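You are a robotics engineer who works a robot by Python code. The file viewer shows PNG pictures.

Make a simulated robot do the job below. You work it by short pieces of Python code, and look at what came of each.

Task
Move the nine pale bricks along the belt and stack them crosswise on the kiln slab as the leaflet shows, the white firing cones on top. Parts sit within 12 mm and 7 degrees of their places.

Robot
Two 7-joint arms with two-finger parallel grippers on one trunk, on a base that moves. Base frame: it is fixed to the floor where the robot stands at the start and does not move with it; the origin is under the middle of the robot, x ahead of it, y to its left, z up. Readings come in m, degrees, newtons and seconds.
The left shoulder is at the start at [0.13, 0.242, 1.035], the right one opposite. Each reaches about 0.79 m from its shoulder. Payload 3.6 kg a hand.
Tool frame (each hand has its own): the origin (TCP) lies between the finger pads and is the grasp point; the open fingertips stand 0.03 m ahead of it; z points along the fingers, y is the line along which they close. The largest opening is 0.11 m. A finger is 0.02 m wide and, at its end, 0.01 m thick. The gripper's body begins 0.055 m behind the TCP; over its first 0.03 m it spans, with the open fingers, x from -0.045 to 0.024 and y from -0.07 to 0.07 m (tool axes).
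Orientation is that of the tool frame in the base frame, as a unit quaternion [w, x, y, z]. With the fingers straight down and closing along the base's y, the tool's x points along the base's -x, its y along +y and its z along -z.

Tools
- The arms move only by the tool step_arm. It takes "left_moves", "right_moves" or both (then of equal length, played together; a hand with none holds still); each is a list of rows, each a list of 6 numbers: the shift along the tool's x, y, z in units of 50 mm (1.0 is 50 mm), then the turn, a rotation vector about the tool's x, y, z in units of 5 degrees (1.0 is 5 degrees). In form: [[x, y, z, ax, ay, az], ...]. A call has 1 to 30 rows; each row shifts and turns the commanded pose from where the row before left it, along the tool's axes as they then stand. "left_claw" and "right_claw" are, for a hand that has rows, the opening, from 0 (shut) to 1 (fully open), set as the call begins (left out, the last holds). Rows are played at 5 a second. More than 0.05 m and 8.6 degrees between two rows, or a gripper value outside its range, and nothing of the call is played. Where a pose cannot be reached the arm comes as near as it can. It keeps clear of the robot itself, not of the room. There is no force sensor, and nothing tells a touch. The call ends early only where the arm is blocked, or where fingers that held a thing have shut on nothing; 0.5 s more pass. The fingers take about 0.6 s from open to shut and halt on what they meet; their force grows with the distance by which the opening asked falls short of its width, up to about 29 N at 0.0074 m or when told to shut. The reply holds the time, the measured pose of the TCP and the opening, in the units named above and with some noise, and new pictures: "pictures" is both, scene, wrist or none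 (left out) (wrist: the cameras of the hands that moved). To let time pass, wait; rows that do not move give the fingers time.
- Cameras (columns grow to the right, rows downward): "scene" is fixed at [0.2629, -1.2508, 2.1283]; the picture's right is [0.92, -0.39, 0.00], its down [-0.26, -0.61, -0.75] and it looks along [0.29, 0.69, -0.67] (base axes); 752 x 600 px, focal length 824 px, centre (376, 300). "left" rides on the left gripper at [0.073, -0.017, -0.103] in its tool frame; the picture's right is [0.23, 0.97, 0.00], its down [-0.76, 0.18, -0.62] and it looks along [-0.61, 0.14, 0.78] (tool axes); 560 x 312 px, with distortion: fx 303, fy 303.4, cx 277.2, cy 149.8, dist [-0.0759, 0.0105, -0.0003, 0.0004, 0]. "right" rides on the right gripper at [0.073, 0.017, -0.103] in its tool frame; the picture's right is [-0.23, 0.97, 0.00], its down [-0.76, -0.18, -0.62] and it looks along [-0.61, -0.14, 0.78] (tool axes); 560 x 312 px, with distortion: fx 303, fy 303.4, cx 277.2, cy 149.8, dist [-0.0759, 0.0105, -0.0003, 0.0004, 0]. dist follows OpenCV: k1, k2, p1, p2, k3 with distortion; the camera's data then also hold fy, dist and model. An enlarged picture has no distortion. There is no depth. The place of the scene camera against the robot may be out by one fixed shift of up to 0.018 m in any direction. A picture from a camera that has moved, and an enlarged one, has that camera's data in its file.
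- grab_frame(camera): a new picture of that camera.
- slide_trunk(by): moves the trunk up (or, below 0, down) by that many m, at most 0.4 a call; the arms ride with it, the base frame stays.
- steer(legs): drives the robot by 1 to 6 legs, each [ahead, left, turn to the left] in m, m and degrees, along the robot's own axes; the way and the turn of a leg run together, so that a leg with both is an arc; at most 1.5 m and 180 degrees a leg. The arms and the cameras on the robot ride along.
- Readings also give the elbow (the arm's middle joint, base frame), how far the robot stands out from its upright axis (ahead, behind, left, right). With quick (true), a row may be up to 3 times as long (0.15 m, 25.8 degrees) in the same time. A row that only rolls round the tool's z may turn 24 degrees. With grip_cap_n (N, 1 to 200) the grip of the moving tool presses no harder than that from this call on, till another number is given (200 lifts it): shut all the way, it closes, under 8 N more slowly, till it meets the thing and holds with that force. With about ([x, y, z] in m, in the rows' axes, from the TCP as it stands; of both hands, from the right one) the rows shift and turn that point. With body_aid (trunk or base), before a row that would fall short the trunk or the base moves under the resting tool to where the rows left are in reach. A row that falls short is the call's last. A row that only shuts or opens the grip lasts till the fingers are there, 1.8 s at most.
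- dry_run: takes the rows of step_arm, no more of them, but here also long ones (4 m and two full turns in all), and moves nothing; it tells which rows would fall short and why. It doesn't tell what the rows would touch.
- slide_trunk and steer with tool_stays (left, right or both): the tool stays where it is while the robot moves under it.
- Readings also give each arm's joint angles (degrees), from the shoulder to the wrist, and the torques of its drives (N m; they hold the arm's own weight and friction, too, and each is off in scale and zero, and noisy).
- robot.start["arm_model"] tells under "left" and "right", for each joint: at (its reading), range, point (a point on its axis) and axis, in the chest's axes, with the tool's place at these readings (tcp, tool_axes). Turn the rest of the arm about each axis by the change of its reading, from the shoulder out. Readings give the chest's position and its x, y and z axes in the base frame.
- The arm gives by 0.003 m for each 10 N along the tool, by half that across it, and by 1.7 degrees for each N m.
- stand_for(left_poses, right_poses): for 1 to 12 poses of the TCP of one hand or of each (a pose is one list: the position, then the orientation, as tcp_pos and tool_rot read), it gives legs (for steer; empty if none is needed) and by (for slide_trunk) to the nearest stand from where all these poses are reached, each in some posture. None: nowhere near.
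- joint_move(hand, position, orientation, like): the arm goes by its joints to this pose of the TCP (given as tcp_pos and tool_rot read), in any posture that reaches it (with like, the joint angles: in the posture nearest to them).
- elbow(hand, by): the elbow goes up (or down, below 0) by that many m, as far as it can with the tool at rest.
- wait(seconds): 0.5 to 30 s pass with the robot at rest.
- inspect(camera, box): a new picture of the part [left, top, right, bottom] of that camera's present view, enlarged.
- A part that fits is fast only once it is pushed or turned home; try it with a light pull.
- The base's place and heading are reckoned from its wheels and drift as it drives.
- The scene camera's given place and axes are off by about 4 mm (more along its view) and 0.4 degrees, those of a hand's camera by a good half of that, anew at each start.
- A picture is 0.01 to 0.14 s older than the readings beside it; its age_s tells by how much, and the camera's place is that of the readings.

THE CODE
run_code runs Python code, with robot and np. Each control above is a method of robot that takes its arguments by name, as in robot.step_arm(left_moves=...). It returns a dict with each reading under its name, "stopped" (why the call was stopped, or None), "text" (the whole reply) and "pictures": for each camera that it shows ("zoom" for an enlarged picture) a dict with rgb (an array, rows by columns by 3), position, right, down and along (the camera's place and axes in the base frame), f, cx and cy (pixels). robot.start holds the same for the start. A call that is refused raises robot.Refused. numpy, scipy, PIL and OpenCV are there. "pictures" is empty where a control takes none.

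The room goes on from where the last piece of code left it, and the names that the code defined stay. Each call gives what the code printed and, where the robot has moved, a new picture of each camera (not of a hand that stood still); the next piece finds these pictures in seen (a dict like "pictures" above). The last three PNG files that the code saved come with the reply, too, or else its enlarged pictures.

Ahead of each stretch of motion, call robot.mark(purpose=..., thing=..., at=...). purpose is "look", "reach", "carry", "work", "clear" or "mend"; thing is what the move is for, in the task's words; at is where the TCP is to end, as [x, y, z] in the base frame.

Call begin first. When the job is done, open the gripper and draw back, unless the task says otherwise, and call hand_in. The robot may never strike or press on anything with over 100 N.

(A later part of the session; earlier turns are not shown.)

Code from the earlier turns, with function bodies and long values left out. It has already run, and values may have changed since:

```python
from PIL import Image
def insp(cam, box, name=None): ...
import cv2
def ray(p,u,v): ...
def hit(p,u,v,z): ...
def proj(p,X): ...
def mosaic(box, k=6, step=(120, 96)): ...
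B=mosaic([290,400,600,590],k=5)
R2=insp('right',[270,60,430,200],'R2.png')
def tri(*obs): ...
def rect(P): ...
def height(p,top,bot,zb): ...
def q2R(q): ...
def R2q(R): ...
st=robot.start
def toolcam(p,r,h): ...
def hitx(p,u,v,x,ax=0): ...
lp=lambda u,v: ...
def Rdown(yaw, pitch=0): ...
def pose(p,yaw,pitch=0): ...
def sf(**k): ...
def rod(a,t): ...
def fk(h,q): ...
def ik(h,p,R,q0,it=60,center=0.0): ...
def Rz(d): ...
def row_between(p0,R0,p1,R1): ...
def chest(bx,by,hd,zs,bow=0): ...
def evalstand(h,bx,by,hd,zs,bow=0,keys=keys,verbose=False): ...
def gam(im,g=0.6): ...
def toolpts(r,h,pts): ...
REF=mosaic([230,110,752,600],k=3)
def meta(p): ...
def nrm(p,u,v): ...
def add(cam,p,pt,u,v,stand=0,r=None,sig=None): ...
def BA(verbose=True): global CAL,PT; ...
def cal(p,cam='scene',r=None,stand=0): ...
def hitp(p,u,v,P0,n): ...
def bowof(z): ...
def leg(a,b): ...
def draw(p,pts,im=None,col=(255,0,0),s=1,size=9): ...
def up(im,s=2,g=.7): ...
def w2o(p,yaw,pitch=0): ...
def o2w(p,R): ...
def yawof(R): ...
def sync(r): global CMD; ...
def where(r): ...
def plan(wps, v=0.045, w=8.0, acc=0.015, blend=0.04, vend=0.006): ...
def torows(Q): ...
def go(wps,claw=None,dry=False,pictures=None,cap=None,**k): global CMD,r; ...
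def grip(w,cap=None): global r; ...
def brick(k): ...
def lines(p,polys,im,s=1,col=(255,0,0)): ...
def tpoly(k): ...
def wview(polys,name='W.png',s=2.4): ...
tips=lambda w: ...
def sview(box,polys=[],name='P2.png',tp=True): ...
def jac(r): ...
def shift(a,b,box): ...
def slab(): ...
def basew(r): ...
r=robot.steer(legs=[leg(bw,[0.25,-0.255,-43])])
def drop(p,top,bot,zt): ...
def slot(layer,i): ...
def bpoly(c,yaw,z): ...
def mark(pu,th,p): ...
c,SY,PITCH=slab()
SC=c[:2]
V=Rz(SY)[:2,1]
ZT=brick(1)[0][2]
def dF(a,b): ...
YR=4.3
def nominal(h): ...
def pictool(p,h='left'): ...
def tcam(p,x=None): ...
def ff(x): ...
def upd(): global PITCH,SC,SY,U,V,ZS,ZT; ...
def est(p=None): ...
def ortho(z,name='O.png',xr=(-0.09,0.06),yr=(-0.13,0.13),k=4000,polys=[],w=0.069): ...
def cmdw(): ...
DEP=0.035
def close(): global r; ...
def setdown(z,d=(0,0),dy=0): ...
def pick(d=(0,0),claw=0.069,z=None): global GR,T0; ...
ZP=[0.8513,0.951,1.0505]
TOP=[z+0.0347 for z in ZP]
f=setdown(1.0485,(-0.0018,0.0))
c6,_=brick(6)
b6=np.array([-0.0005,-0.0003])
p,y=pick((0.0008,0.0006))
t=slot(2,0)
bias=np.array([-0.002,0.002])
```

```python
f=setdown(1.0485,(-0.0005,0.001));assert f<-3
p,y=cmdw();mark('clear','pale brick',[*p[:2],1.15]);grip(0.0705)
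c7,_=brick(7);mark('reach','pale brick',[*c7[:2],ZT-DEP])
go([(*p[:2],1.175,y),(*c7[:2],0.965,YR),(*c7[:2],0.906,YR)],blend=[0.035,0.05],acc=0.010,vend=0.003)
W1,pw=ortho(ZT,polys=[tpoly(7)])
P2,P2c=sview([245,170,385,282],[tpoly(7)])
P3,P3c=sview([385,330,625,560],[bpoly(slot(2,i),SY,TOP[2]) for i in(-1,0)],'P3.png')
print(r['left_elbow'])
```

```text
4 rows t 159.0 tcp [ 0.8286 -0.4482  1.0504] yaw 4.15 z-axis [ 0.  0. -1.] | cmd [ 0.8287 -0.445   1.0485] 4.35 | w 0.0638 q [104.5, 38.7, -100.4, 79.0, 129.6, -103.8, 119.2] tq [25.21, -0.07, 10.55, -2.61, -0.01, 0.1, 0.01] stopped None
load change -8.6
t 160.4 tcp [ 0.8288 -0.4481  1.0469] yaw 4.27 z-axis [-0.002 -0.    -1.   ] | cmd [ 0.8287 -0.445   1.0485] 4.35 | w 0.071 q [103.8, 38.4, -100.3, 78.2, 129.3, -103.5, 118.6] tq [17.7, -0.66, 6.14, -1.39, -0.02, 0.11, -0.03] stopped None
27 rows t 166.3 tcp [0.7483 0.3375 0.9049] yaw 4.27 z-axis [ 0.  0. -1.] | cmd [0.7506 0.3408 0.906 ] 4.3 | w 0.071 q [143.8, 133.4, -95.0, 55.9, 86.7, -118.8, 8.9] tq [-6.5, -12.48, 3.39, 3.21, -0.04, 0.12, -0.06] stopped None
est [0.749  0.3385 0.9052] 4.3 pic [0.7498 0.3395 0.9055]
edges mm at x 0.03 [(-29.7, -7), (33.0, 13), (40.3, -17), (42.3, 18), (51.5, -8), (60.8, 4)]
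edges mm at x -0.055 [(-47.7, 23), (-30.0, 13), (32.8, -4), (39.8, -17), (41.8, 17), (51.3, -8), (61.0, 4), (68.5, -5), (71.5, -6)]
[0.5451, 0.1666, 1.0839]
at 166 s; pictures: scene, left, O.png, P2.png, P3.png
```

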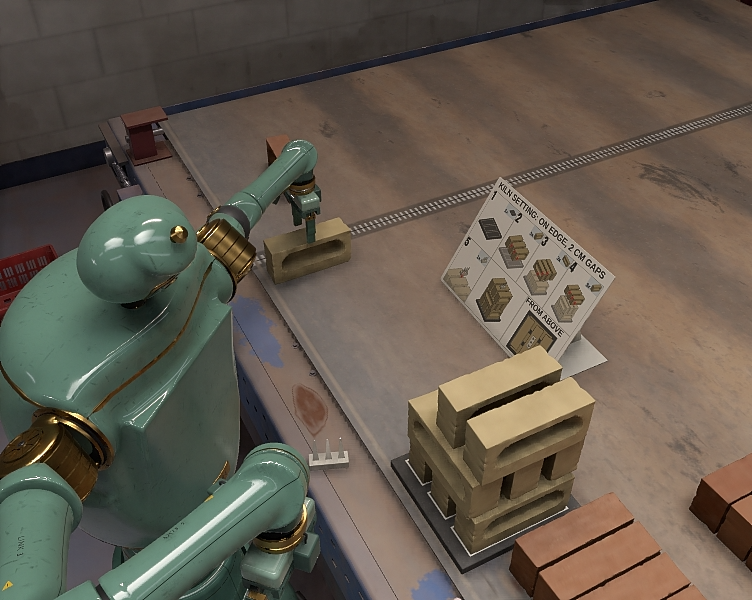

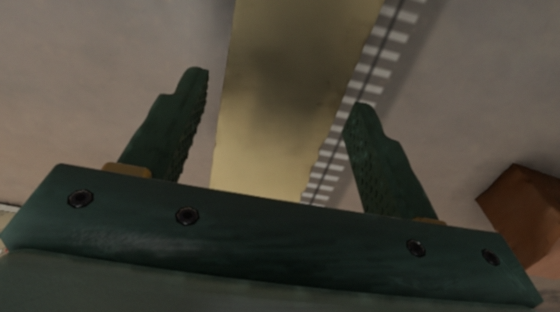

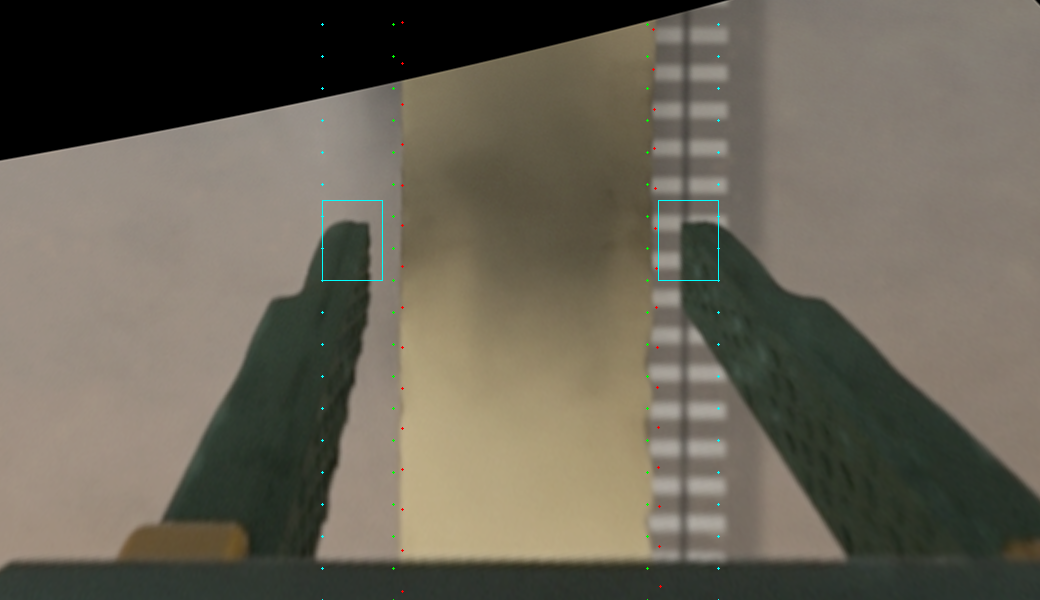

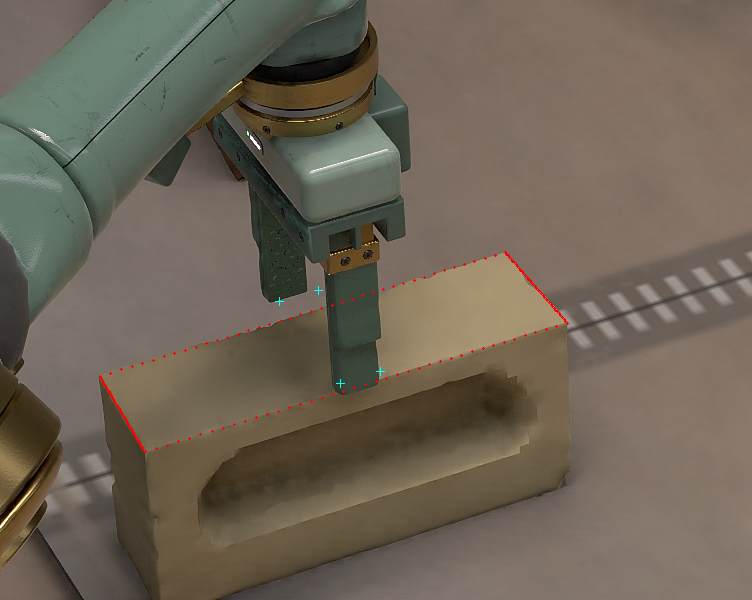

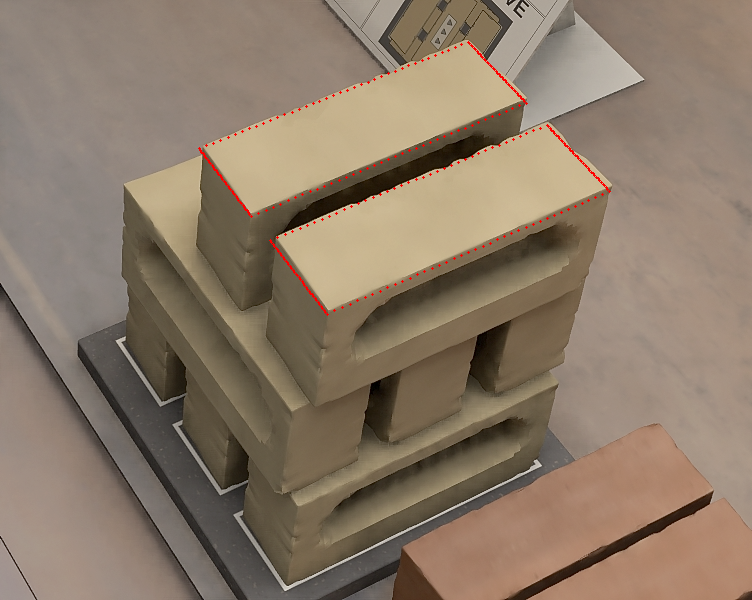

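```python
p,y=pick((0.001,0.0015),claw=0.076)
t=slot(2,1);mark('carry','pale brick',[*t,ZP[2]]);bias=np.array([-0.002,0.003])
go([(p[0],p[1]-0.006,0.88,y),(*(SC+V*0.26),1.087,SY),(*(t+V*0.018),1.085,SY),(*(t+bias),ZP[2]+0.011,SY)],v=0.038,acc=0.005,vend=0.003,blend=[0.035,0.06,0.02])
W1,pw=ortho(TOP[2],polys=[bpoly(slot(2,0),SY,TOP[2])])
P2,P2c=sview([400,305,600,465],[bpoly(t,SY,r['left_tcp_pos'][2]+DEP),bpoly(slot(2,0),SY,TOP[2])])
K1=insp('scene',[300,428,360,476],'K1.png')
```

```text
7 rows t 168.0 tcp [0.7508 0.3391 0.8313] yaw 4.27 z-axis [-0.002 -0.    -1.   ] | cmd [0.7516 0.3423 0.8314] 4.3 | w 0.0759 q [150.5, 132.0, -103.7, 41.9, 77.1, -101.2, -4.6] tq [-5.37, -13.43, 2.53, 3.72, -0.03, 0.04, -0.01] stopped None
t 169.0 tcp [0.7501 0.3406 0.8314] yaw 4.27 z-axis [-0.002 -0.    -1.   ] | cmd [0.7516 0.3423 0.8314] 4.3 | w 0.064 q [150.4, 131.9, -103.7, 41.7, 77.1, -101.2, -4.8] tq [-5.73, -14.02, 2.73, 4.11, 0.02, 0.87, 0.17] stopped None
29 rows t 176.0 tcp [ 0.8219 -0.363   1.0615] yaw 4.49 z-axis [ 0.002  0.002 -1.   ] | cmd [ 0.8227 -0.3592  1.0634] 4.35 | w 0.064 q [111.7, 54.1, -106.4, 96.9, 130.2, -102.8, 120.6] tq [25.57, -2.39, 13.09, -2.76, -0.09, -0.21, -0.06] stopped None
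est [ 0.822  -0.3621  1.0619] 4.47 pic [ 0.8222 -0.3612  1.0623]
edges mm at x 0.03 [(-54.2, -43), (-33.5, 63), (38.5, 12)]
edges mm at x -0.055 []
at 176 s; pictures: scene, left, O.png, P2.png, K1.png
```

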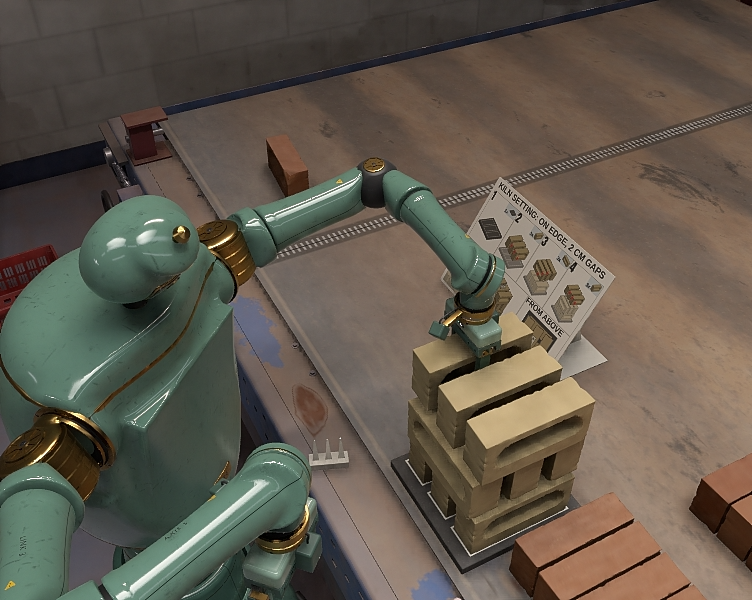

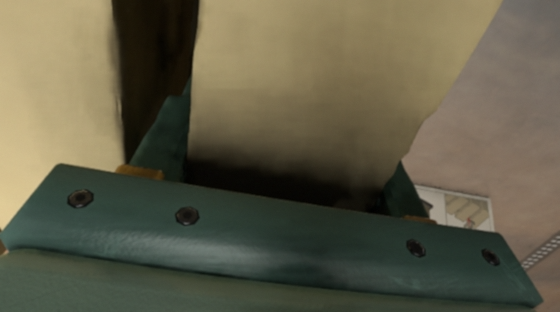

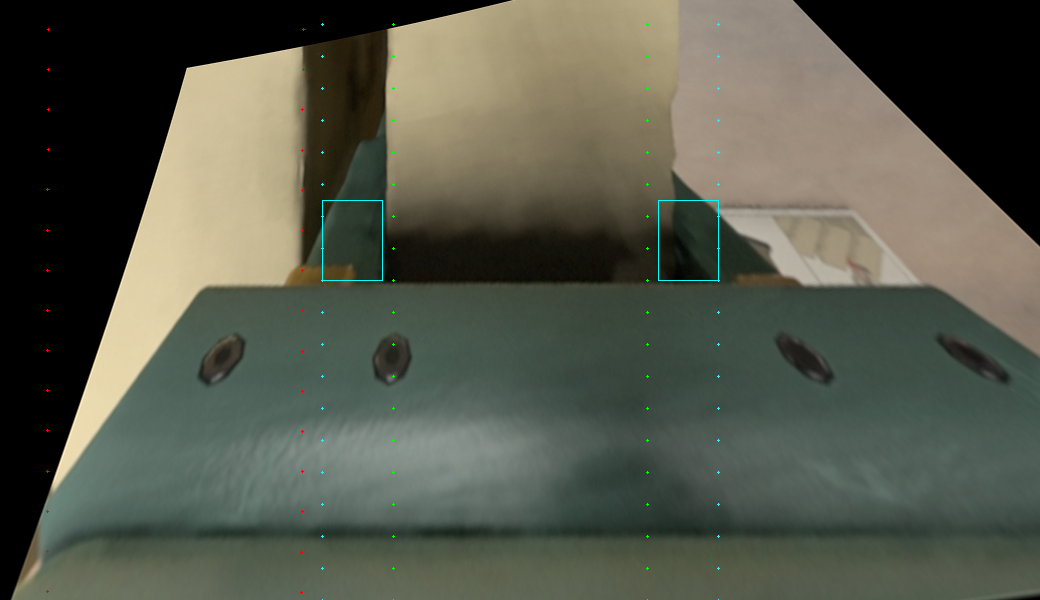

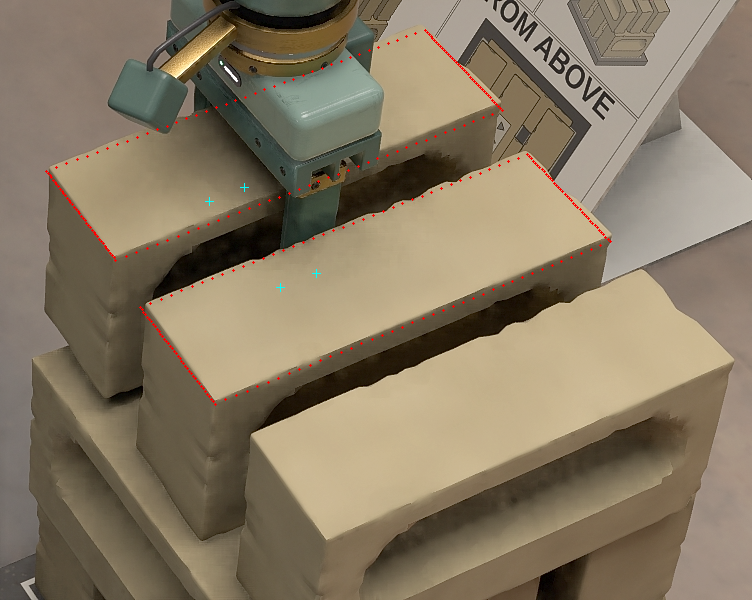

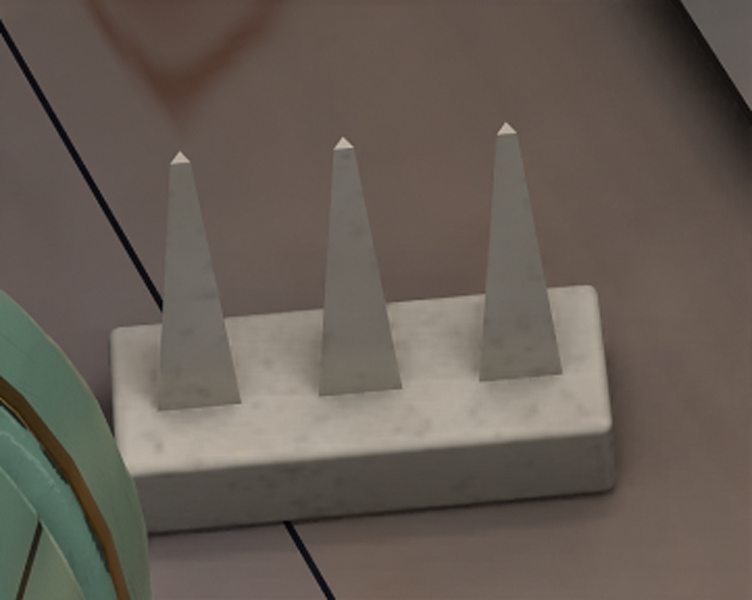

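```python
f=setdown(1.0475,(0.0008,0.0));assert f<-3
p,y=cmdw();mark('clear','pale brick',[*p[:2],1.15]);grip(0.071)
Bc=cal(B);R2c=cal(R2,'right',st,0);Kc=cal(K1)
print(tri((Bc,97,330),(R2c,153,46)),tri((Bc,94,270),(R2c,195,49)),tri((Bc,293,312),(R2c,144,140)),tri((Bc,100,353),(R2c,154,37)),PT['c1'],PT['c2'],PT['c3'])
zc=0.770
CP=[hit(Bc,97,330,zc),hit(Kc,613,428,zc),hit(Kc,598,284,zc),hit(Kc,110,327,zc)];print(rect(CP),drop(Kc,(613,428),(614,490),zc))
cc=rect(CP)[0];yc=-17.0
Q=go([(*p[:2],1.16,y),(0.63,-0.24,1.135,-8),(*cc[:2],0.98,yc),(*cc[:2],0.785,yc)],blend=[0.03,0.06,0.06],acc=0.010,vend=0.003,dry=True)
Rc=np.array(r['chest axes']).T;pc=np.array(r['chest position']);q=np.radians(r['left_joint angles'])
for w_ in Q[::2]:
    po,Ro=w2o(w_[:3],w_[3]);q,e=ik('left',Rc.T@(po-pc),Rc.T@Ro,q,40,0.05);print(w_.round(3),np.degrees(q).round(),round(e,4),o2w(Rc@fk('left',q)[3][3]+pc,Rc)[0].round(3))
```

```text
4 rows t 177.0 tcp [ 0.8229 -0.3621  1.0517] yaw 4.49 z-axis [ 0.002  0.    -1.   ] | cmd [ 0.8235 -0.3592  1.0475] 4.35 | w 0.0639 q [110.1, 54.2, -106.2, 96.6, 128.5, -101.3, 119.6] tq [18.73, -2.16, 9.78, -1.3, 0.02, 0.35, -0.05] stopped None
load change -14.0
t 178.4 tcp [ 0.8225 -0.3625  1.0469] yaw 4.49 z-axis [ 0.002  0.    -1.   ] | cmd [ 0.8235 -0.3592  1.0475] 4.35 | w 0.0709 q [109.4, 54.1, -106.3, 96.5, 127.9, -100.6, 119.3] tq [14.64, -1.83, 6.65, -1.84, 0.09, -0.02, -0.08] stopped None
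(array([ 0.5375, -0.2606,  0.7689]), array([-0.0009, -0.0003, -0.0004])) (array([ 0.5464, -0.232 ,  0.769 ]), array([-0.0009, -0.0003, -0.0005])) (array([ 0.6133, -0.2828,  0.769 ]), array([-0.0001, -0.    , -0.0001])) (array([ 0.5384, -0.2595,  0.7523]), array([-0.0005, -0.0002, -0.0002])) [ 0.5573 -0.2426  0.819 ] [ 0.5822 -0.2499  0.819 ] [ 0.6071 -0.2573  0.819 ]
(array([ 0.5801, -0.2581,  0.77  ]), np.float64(0.0793), np.float64(0.0294), np.float64(-16.47), np.float64(73.13)) (np.float64(0.01620000000000002), array([1.1035, 0.1257]))
20 rows: left hand would fall short: row 10, 11, 12, 13, 14, 15, 16, 17 (row 10: joint 4 at its end (1 is at the shoulder); short by 0.019 m and 1.0 degrees; another posture of the arm reaches the last pose; with body_aid the robot looks for a place from which the rows are in reach)
[ 0.823 -0.359  1.054  4.347] [ 110.   55. -105.   97.  129. -102.  120.] 0.0 [ 0.762 -0.077  1.267]
[ 0.823 -0.359  1.097  4.347] [ 115.   54. -105.   96.  135. -109.  122.] 0.0 [ 0.759 -0.077  1.285]
[ 0.8   -0.345  1.157  2.832] [ 124.   56. -105.  100.  146. -117.  128.] 0.0 [ 0.75  -0.062  1.312]
[ 0.726 -0.299  1.147 -1.846] [ 128.   65. -106.  121.  147. -116.  135.] 0.0 [ 0.739 -0.012  1.304]
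[ 0.653 -0.256  1.134 -6.683] [ 132.   72. -105.  140.  149. -115.  142.] 0.0 [0.726 0.023 1.294]
[  0.608  -0.248   1.065 -12.054] [ 118.   72. -105.  144.  131. -105.  143.] 0.0573 [0.735 0.014 1.267]
[  0.585  -0.256   0.982 -16.11 ] [  97.   66. -108.  144.  105.  -99.  145.] 0.0689 [ 0.751 -0.019  1.22 ]
[  0.58   -0.258   0.896 -17.   ] [  73.   62. -105.  144.   83.  -96.  143.] 0.0077 [ 0.745 -0.03   1.153]
[  0.58   -0.258   0.823 -17.   ] [  62.   58. -106.  134.   69.  -88.  137.] 0.0 [ 0.734 -0.035  1.114]
[  0.58   -0.258   0.788 -17.   ] [  56.   56. -105.  128.   64.  -84.  135.] 0.0 [ 0.726 -0.037  1.095]
at 178 s; pictures: scene, left
```

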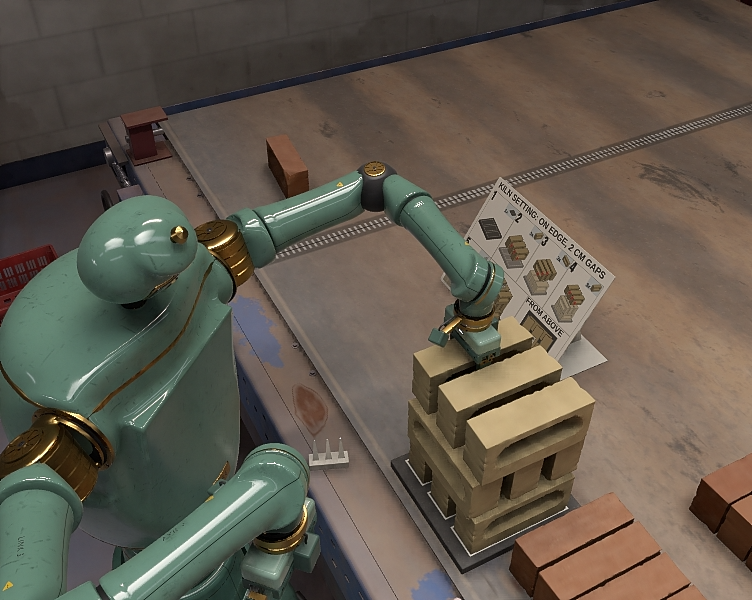

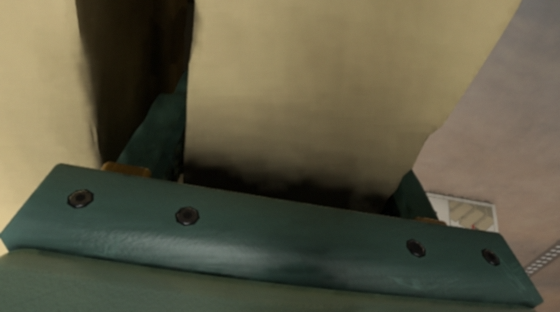

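```python
yc=-16.6;bias=np.array([0.0,0.002]);cb=cc[:2]+bias
mark('reach','white firing cones',[*cc[:2],0.786])
go([(*p[:2],1.165,y),(0.725,-0.205,1.15,-3),(0.675,-0.21,0.95,-12),(*cb,0.88,yc),(*cb,0.825,yc)],blend=[0.03,0.06,0.07,0.035],acc=0.010,vend=0.003)
print(r['left_elbow'])
W1,pw=ortho(0.769,polys=[CP])
P2,P2c=sview([280,390,380,480],[CP])
P3,P3c=sview([385,300,625,560],[bpoly(slot(2,i),SY,TOP[2]) for i in(-1,0,1)],'P3.png')
```

```text
19 rows t 182.5 tcp [ 0.5806 -0.2588  0.8265] yaw -16.39 z-axis [ 0.  0. -1.] | cmd [ 0.5801 -0.2561  0.825 ] -16.6 | w 0.0709 q [77.9, 54.3, -123.6, 134.6, 67.1, -78.7, 142.4] tq [8.69, 2.27, 2.99, 3.28, -0.03, 0.14, -0.06] stopped None
[0.7864, -0.0475, 1.1477]
est [ 0.581  -0.2576  0.8262] -16.38 pic [ 0.5814 -0.2565  0.8259]
edges mm at x 0.03 [(-13.0, 26), (-1.5, -7), (16.8, -17)]
edges mm at x -0.055 [(-54.2, 4), (-48.7, 24), (14.8, -5), (19.3, 9), (23.3, -10), (66.0, 4), (71.3, -5), (73.0, -5)]
at 183 s; pictures: scene, left, O.png, P2.png, P3.png
```

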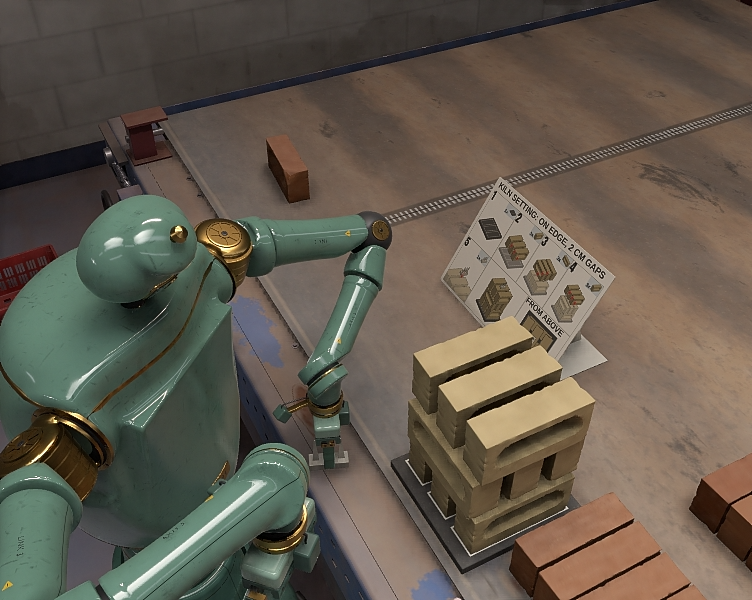

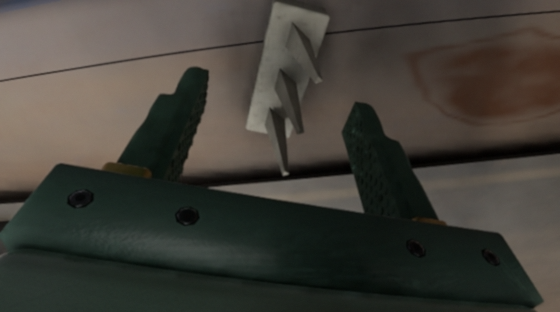

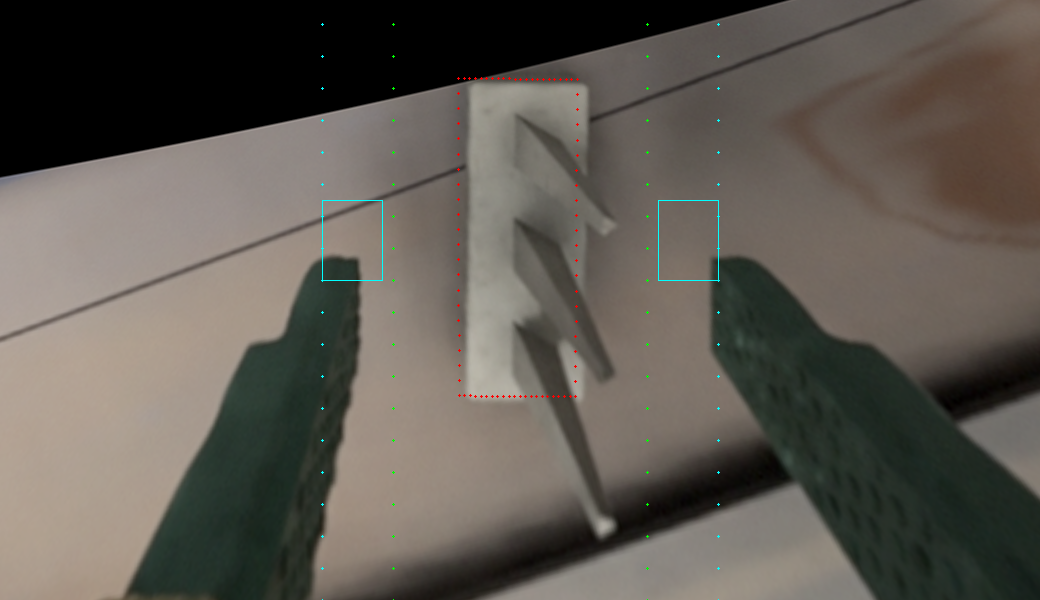

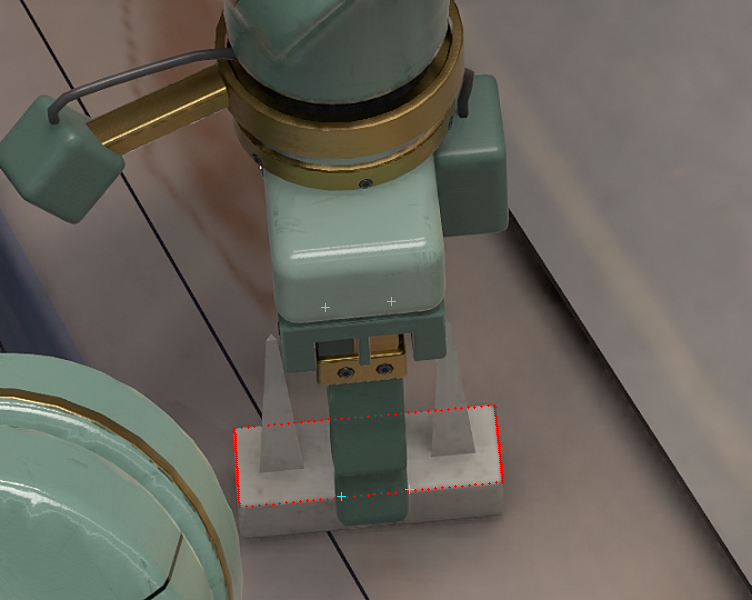

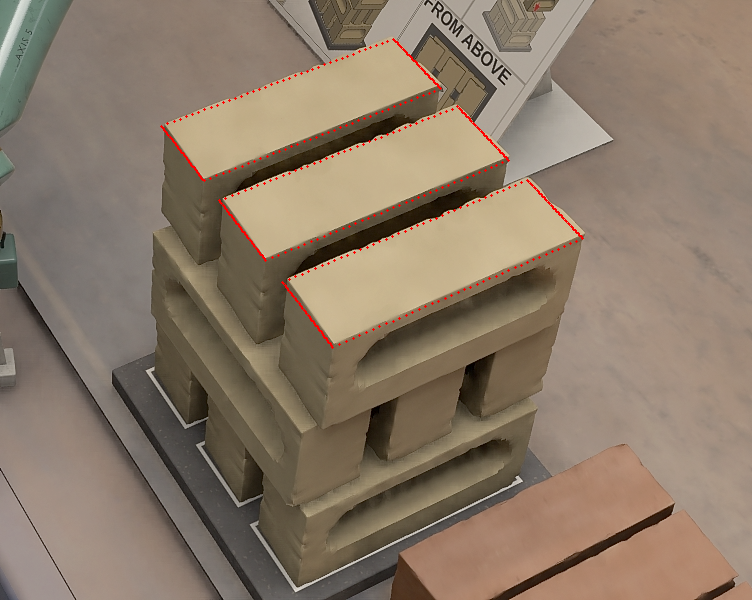

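```python
p,y=cmdw()
go([(p[0]+0.001,p[1]+0.0016,0.785,y)],claw=0.048,v=0.015,acc=0.006,vend=0.003)
r=robot.step_arm(left_moves=[[0]*6],left_claw=0.0,grip_cap_n=15);where(r);assert 0.026<r['left_width']<0.033
GC=r;p,y=cmdw()
ZC=TOP[2]+(r['left_tcp_pos'][2]-0.7525);print(ZC)
mark('carry','white firing cones',[*SC,ZC]);t=SC+[0,0.0015]
go([(*p[:2],0.86,y),(0.68,-0.205,0.96,-60),(0.735,-0.205,1.16,-115),(*t,1.157,SY-180),(*t,ZC+0.01,SY-180)],v=0.04,blend=[0.035,0.06,0.06,0.02],acc=0.008,vend=0.003)
W1,pw=ortho(TOP[2],polys=[bpoly(slot(2,i),SY,TOP[2]) for i in(-1,0,1)],xr=(-.12,.06))
cpoly=lambda z:[np.r_[SC+Rz(SY)[:2,:2]@[sx*.04,sy*.015],z] for sx,sy in((-1,-1),(1,-1),(1,1),(-1,1))]
P2,P2c=sview([440,320,570,424],[cpoly(r['left_tcp_pos'][2]-GC['left_tcp_pos'][2]+.769)])
```

```text
5 rows t 183.8 tcp [ 0.5802 -0.2576  0.7836] yaw -16.39 z-axis [ 0.  0. -1.] | cmd [ 0.5811 -0.2545  0.785 ] -16.6 | w 0.0478 q [71.8, 51.6, -123.5, 127.6, 61.2, -74.1, 140.7] tq [8.75, 2.59, 2.84, 2.93, -0.04, 0.09, -0.03] stopped None
t 185.1 tcp [ 0.5807 -0.2575  0.7836] yaw -16.39 z-axis [-0.0016  0.0023 -1.    ] | cmd [ 0.5811 -0.2545  0.785 ] -16.6 | w 0.0295 q [71.8, 51.7, -123.4, 127.5, 61.4, -74.1, 140.6] tq [8.5, 2.15, 3.17, 3.35, -0.03, 0.04, -0.09] stopped None
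1.1181
27 rows t 190.9 tcp [ 0.8309 -0.4488  1.1276] yaw -175.28 z-axis [ 0.002 -0.002 -1.   ] | cmd [ 0.8312 -0.4465  1.1281] -175.65 | w 0.0295 q [102.7, 37.1, -83.2, 74.8, 137.0, -126.7, -49.4] tq [18.96, -0.32, 5.74, -0.75, -0.04, 0.06, 0.01] stopped None
est [ 0.8312 -0.4482  1.1273] -175.35 pic [ 0.8314 -0.4477  1.1271]
edges mm at x 0.03 [(-56.0, -47), (-52.5, 7), (-44.0, -28), (-41.2, 15), (-32.7, 29), (-20.5, -4), (-14.5, 40), (-0.7, -17), (21.3, -29), (24.3, 4), (30.0, -57), (52.5, 38)]
edges mm at x -0.055 [(-56.7, -23), (-50.0, 6), (-42.5, -9), (-11.2, 48), (-0.2, -7), (5.5, -9), (16.3, 7), (19.3, 6), (25.3, -8), (29.5, 10), (37.0, -13), (40.3, -13)]
at 191 s; pictures: scene, left, O.png, P2.png
```

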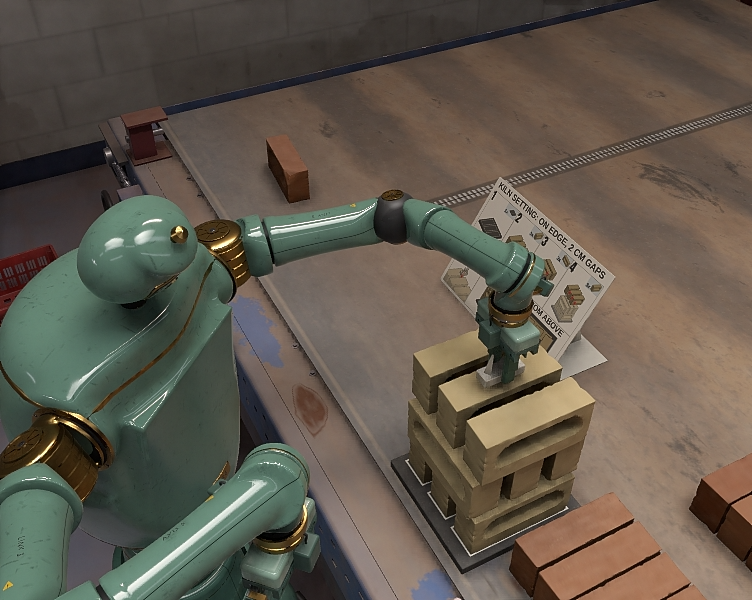

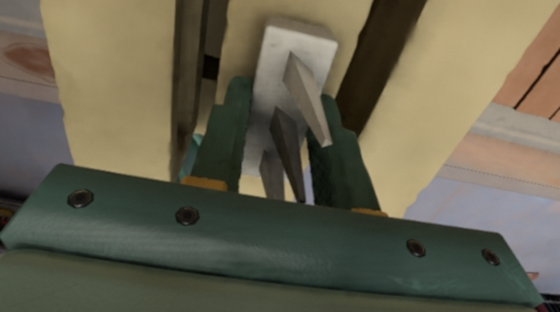

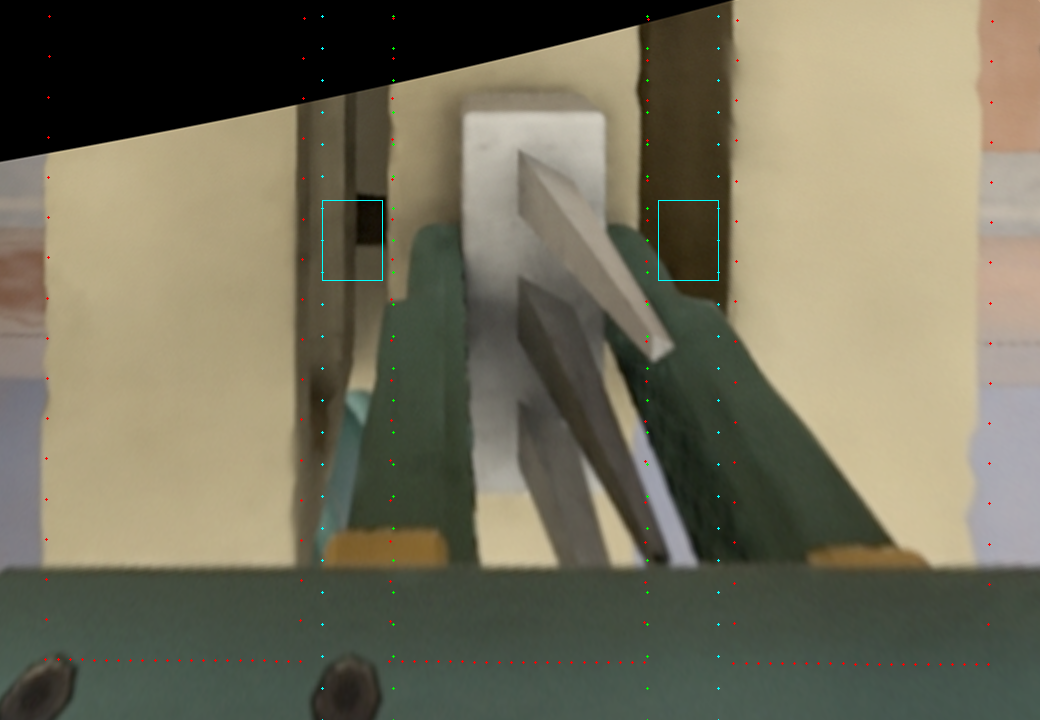

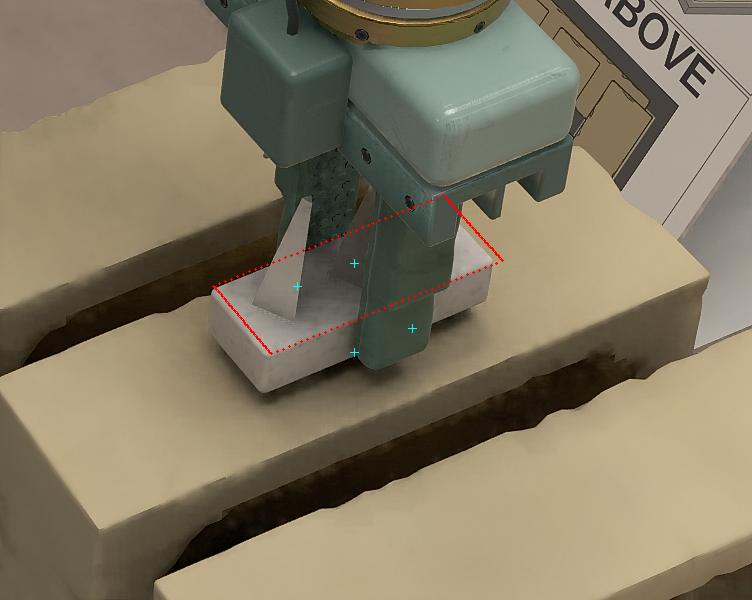

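```python
f=setdown(ZC-0.001,(0.0013,0.0013),-0.2)
P2,P2c=sview([460,340,550,412],[cpoly(TOP[2]+.0165)],tp=False)
```

```text
4 rows t 191.8 tcp [ 0.8324 -0.4479  1.121 ] yaw -175.28 z-axis [ 0.002 -0.002 -1.   ] | cmd [ 0.8325 -0.4452  1.1171] -175.85 | w 0.0295 q [101.6, 37.5, -82.8, 75.1, 135.7, -125.9, -50.1] tq [13.2, -0.62, 4.21, 0.04, 0.39, 0.27, 0.04] stopped None
load change -9.8
at 192 s; pictures: scene, left, P2.png
```

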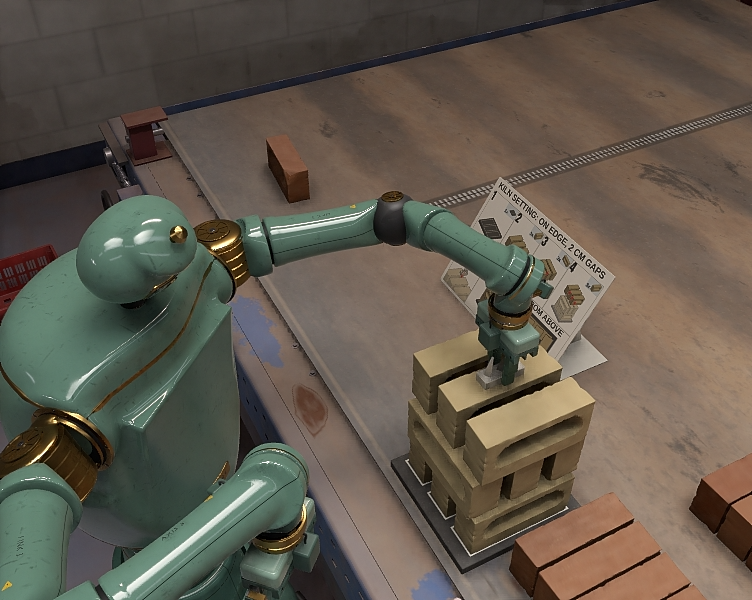

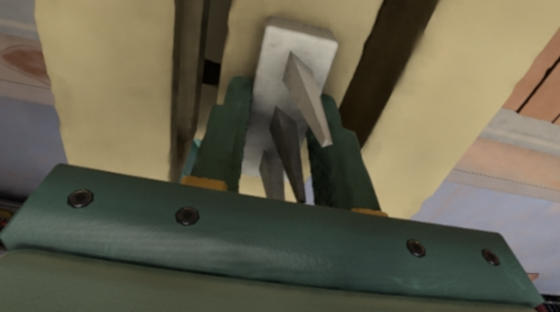

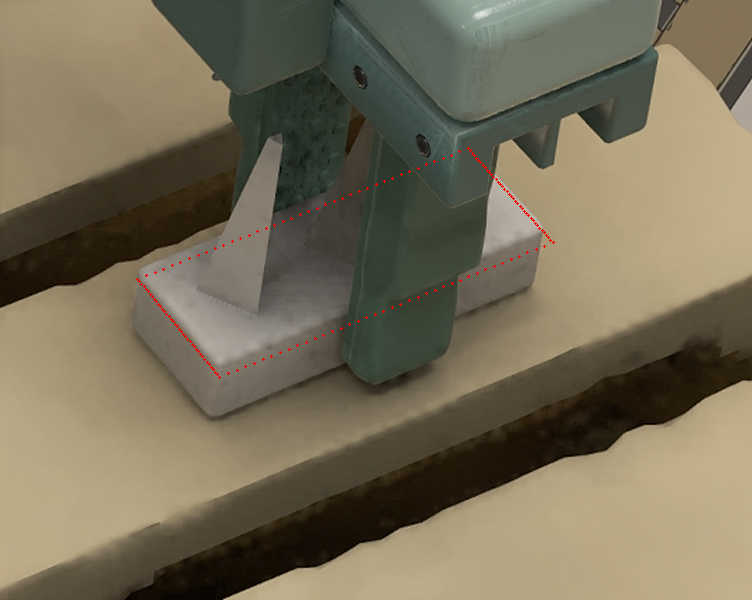

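```python
p,y=cmdw();mark('clear','white firing cones',[0.74,-0.13,1.17])
rows,cs=torows(np.array([[*p[:2],p[2]+0.004,y]]*2))
r=robot.step_arm(left_moves=rows,left_claw=0.08/0.11);CMD=cs[-1];where(r);assert r['left_width']>0.05
go([(*p[:2],1.225,y),(0.76,-0.15,1.19,y)],blend=[0.03],acc=0.010,vend=0.004)
P3,P3c=sview([380,305,630,580],[bpoly(slot(2,i),SY,TOP[2]+.002) for i in(-1,0,1)]+[cpoly(TOP[2]+.019)]+[[PT[f'O{k}_{i}'] for i in (0,3)] for k in range(3)],'P3.png',tp=False)
END=mosaic([230,110,752,600],k=3)
Image.fromarray(cv2.addWeighted(REF['rgb'],.5,END['rgb'],.5,0)).resize((1044,980)).save('diff.png')
Fin=mosaic([380,305,610,580],k=4.5);Image.fromarray(gam(Fin['rgb'],.75)).save('Fin.png')
```

```text
t 192.7 tcp [ 0.8328 -0.4475  1.1209] yaw -175.85 z-axis [-0.002 -0.    -1.   ] | cmd [ 0.8325 -0.4452  1.1211] -175.85 | w 0.0802 q [101.7, 37.6, -82.8, 75.2, 136.0, -126.1, -50.4] tq [18.35, -0.49, 5.66, -0.7, 0.03, 0.05, -0.03] stopped None
14 rows: left hand would fall short: row 12, 13, 14 (row 12: joint 1, 5 at its end (1 is at the shoulder); short by 0.009 m and 0.0 degrees; another posture of the arm reaches the last pose; with body_aid the robot looks for a place from which the rows are in reach)
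Traceback (most recent call last):
  File "code60", line 5, in <module>
    go([(*p[:2],1.225,y),(0.76,-0.15,1.19,y)],blend=[0.03],acc=0.010,vend=0.004)
    ~~^^^^^^^^^^^^^^^^^^^^^^^^^^^^^^^^^^^^^^^^^^^^^^^^^^^^^^^^^^^^^^^^^^^^^^^^^^
  File "code24", line 47, in go
    if not dry: raise RuntimeError('not in reach')
                ^^^^^^^^^^^^^^^^^^^^^^^^^^^^^^^^^^
RuntimeError: not in reach
at 193 s; pictures: scene, left
```

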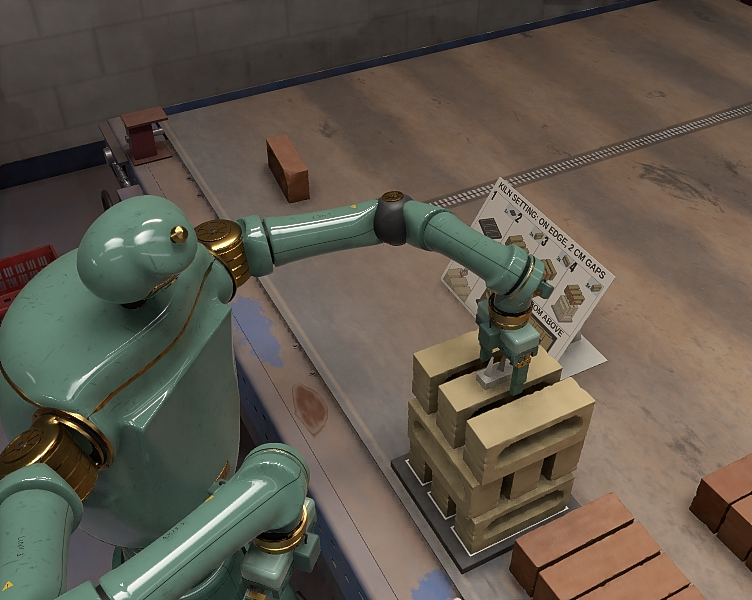

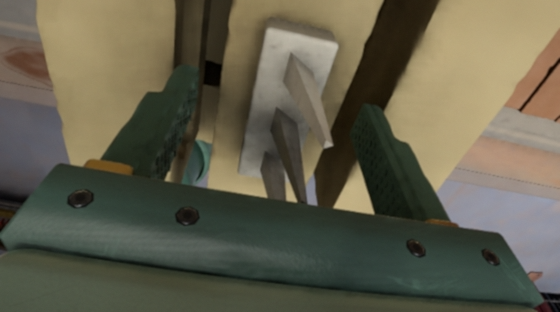

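```python
mark('clear','white firing cones',[0.79,-0.13,1.11])
go([(*p[:2],1.22,y),(0.82,-0.34,1.21,y),(0.79,-0.13,1.11,y)],blend=[0.025,0.05],acc=0.010,vend=0.004)
P3,P3c=sview([380,305,630,580],[bpoly(slot(2,i),SY,TOP[2]+.002) for i in(-1,0,1)]+[cpoly(TOP[2]+.019)]+[[PT[f'O{k}_{i}'] for i in (0,3)] for k in range(3)],'P3.png',tp=False)
END=mosaic([230,110,752,600],k=3)
Image.fromarray(cv2.addWeighted(REF['rgb'],.5,END['rgb'],.5,0)).resize((1044,980)).save('diff.png')
Fin=mosaic([380,305,610,580],k=4.5);Image.fromarray(gam(Fin['rgb'],.75)).save('Fin.png')
```

```text
14 rows t 195.8 tcp [ 0.7894 -0.1329  1.1102] yaw -175.96 z-axis [-0.002 -0.002 -1.   ] | cmd [ 0.79 -0.13  1.11] -175.85 | w 0.0802 q [108.6, 96.2, -86.7, 121.7, 144.4, -130.4, -59.5] tq [4.48, -1.66, 5.72, -1.42, 0.07, -0.06, -0.08] stopped None
at 196 s; pictures: scene, left, P3.png, diff.png, Fin.png
```

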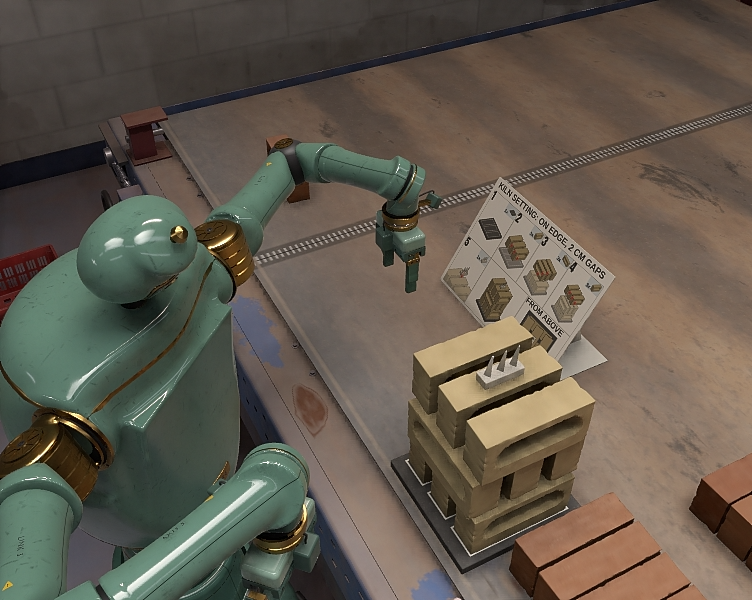

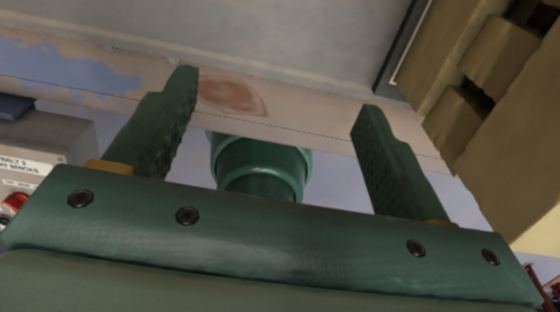

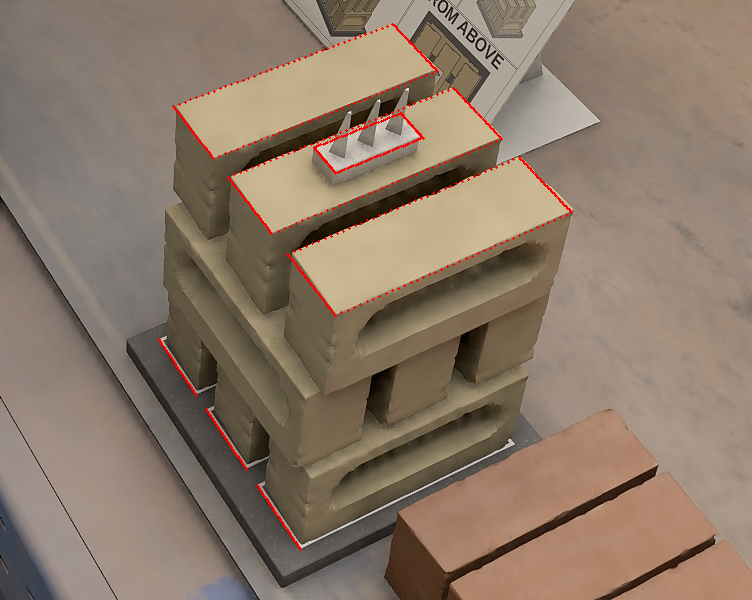

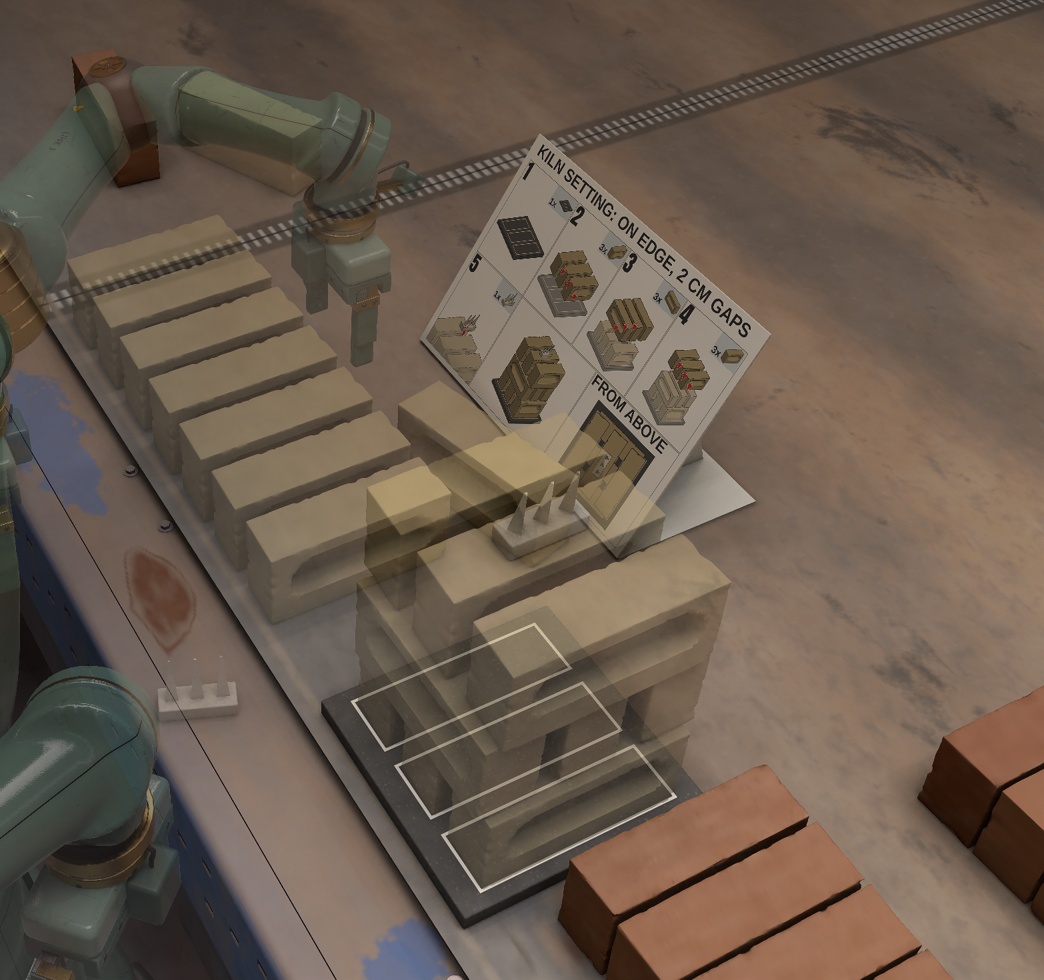

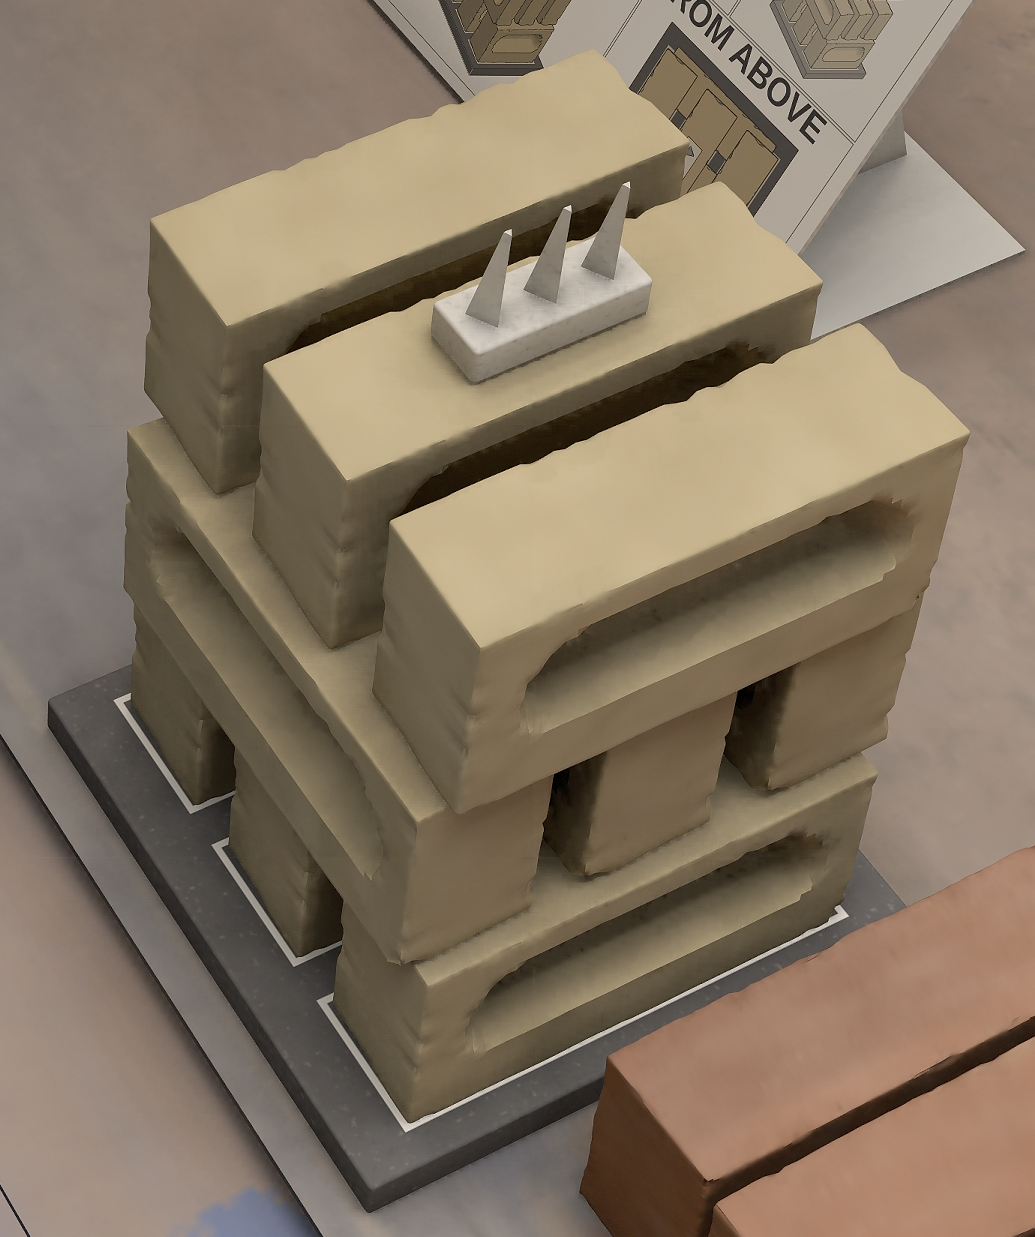

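Request:
hand_in()

```text
Handed in.
```

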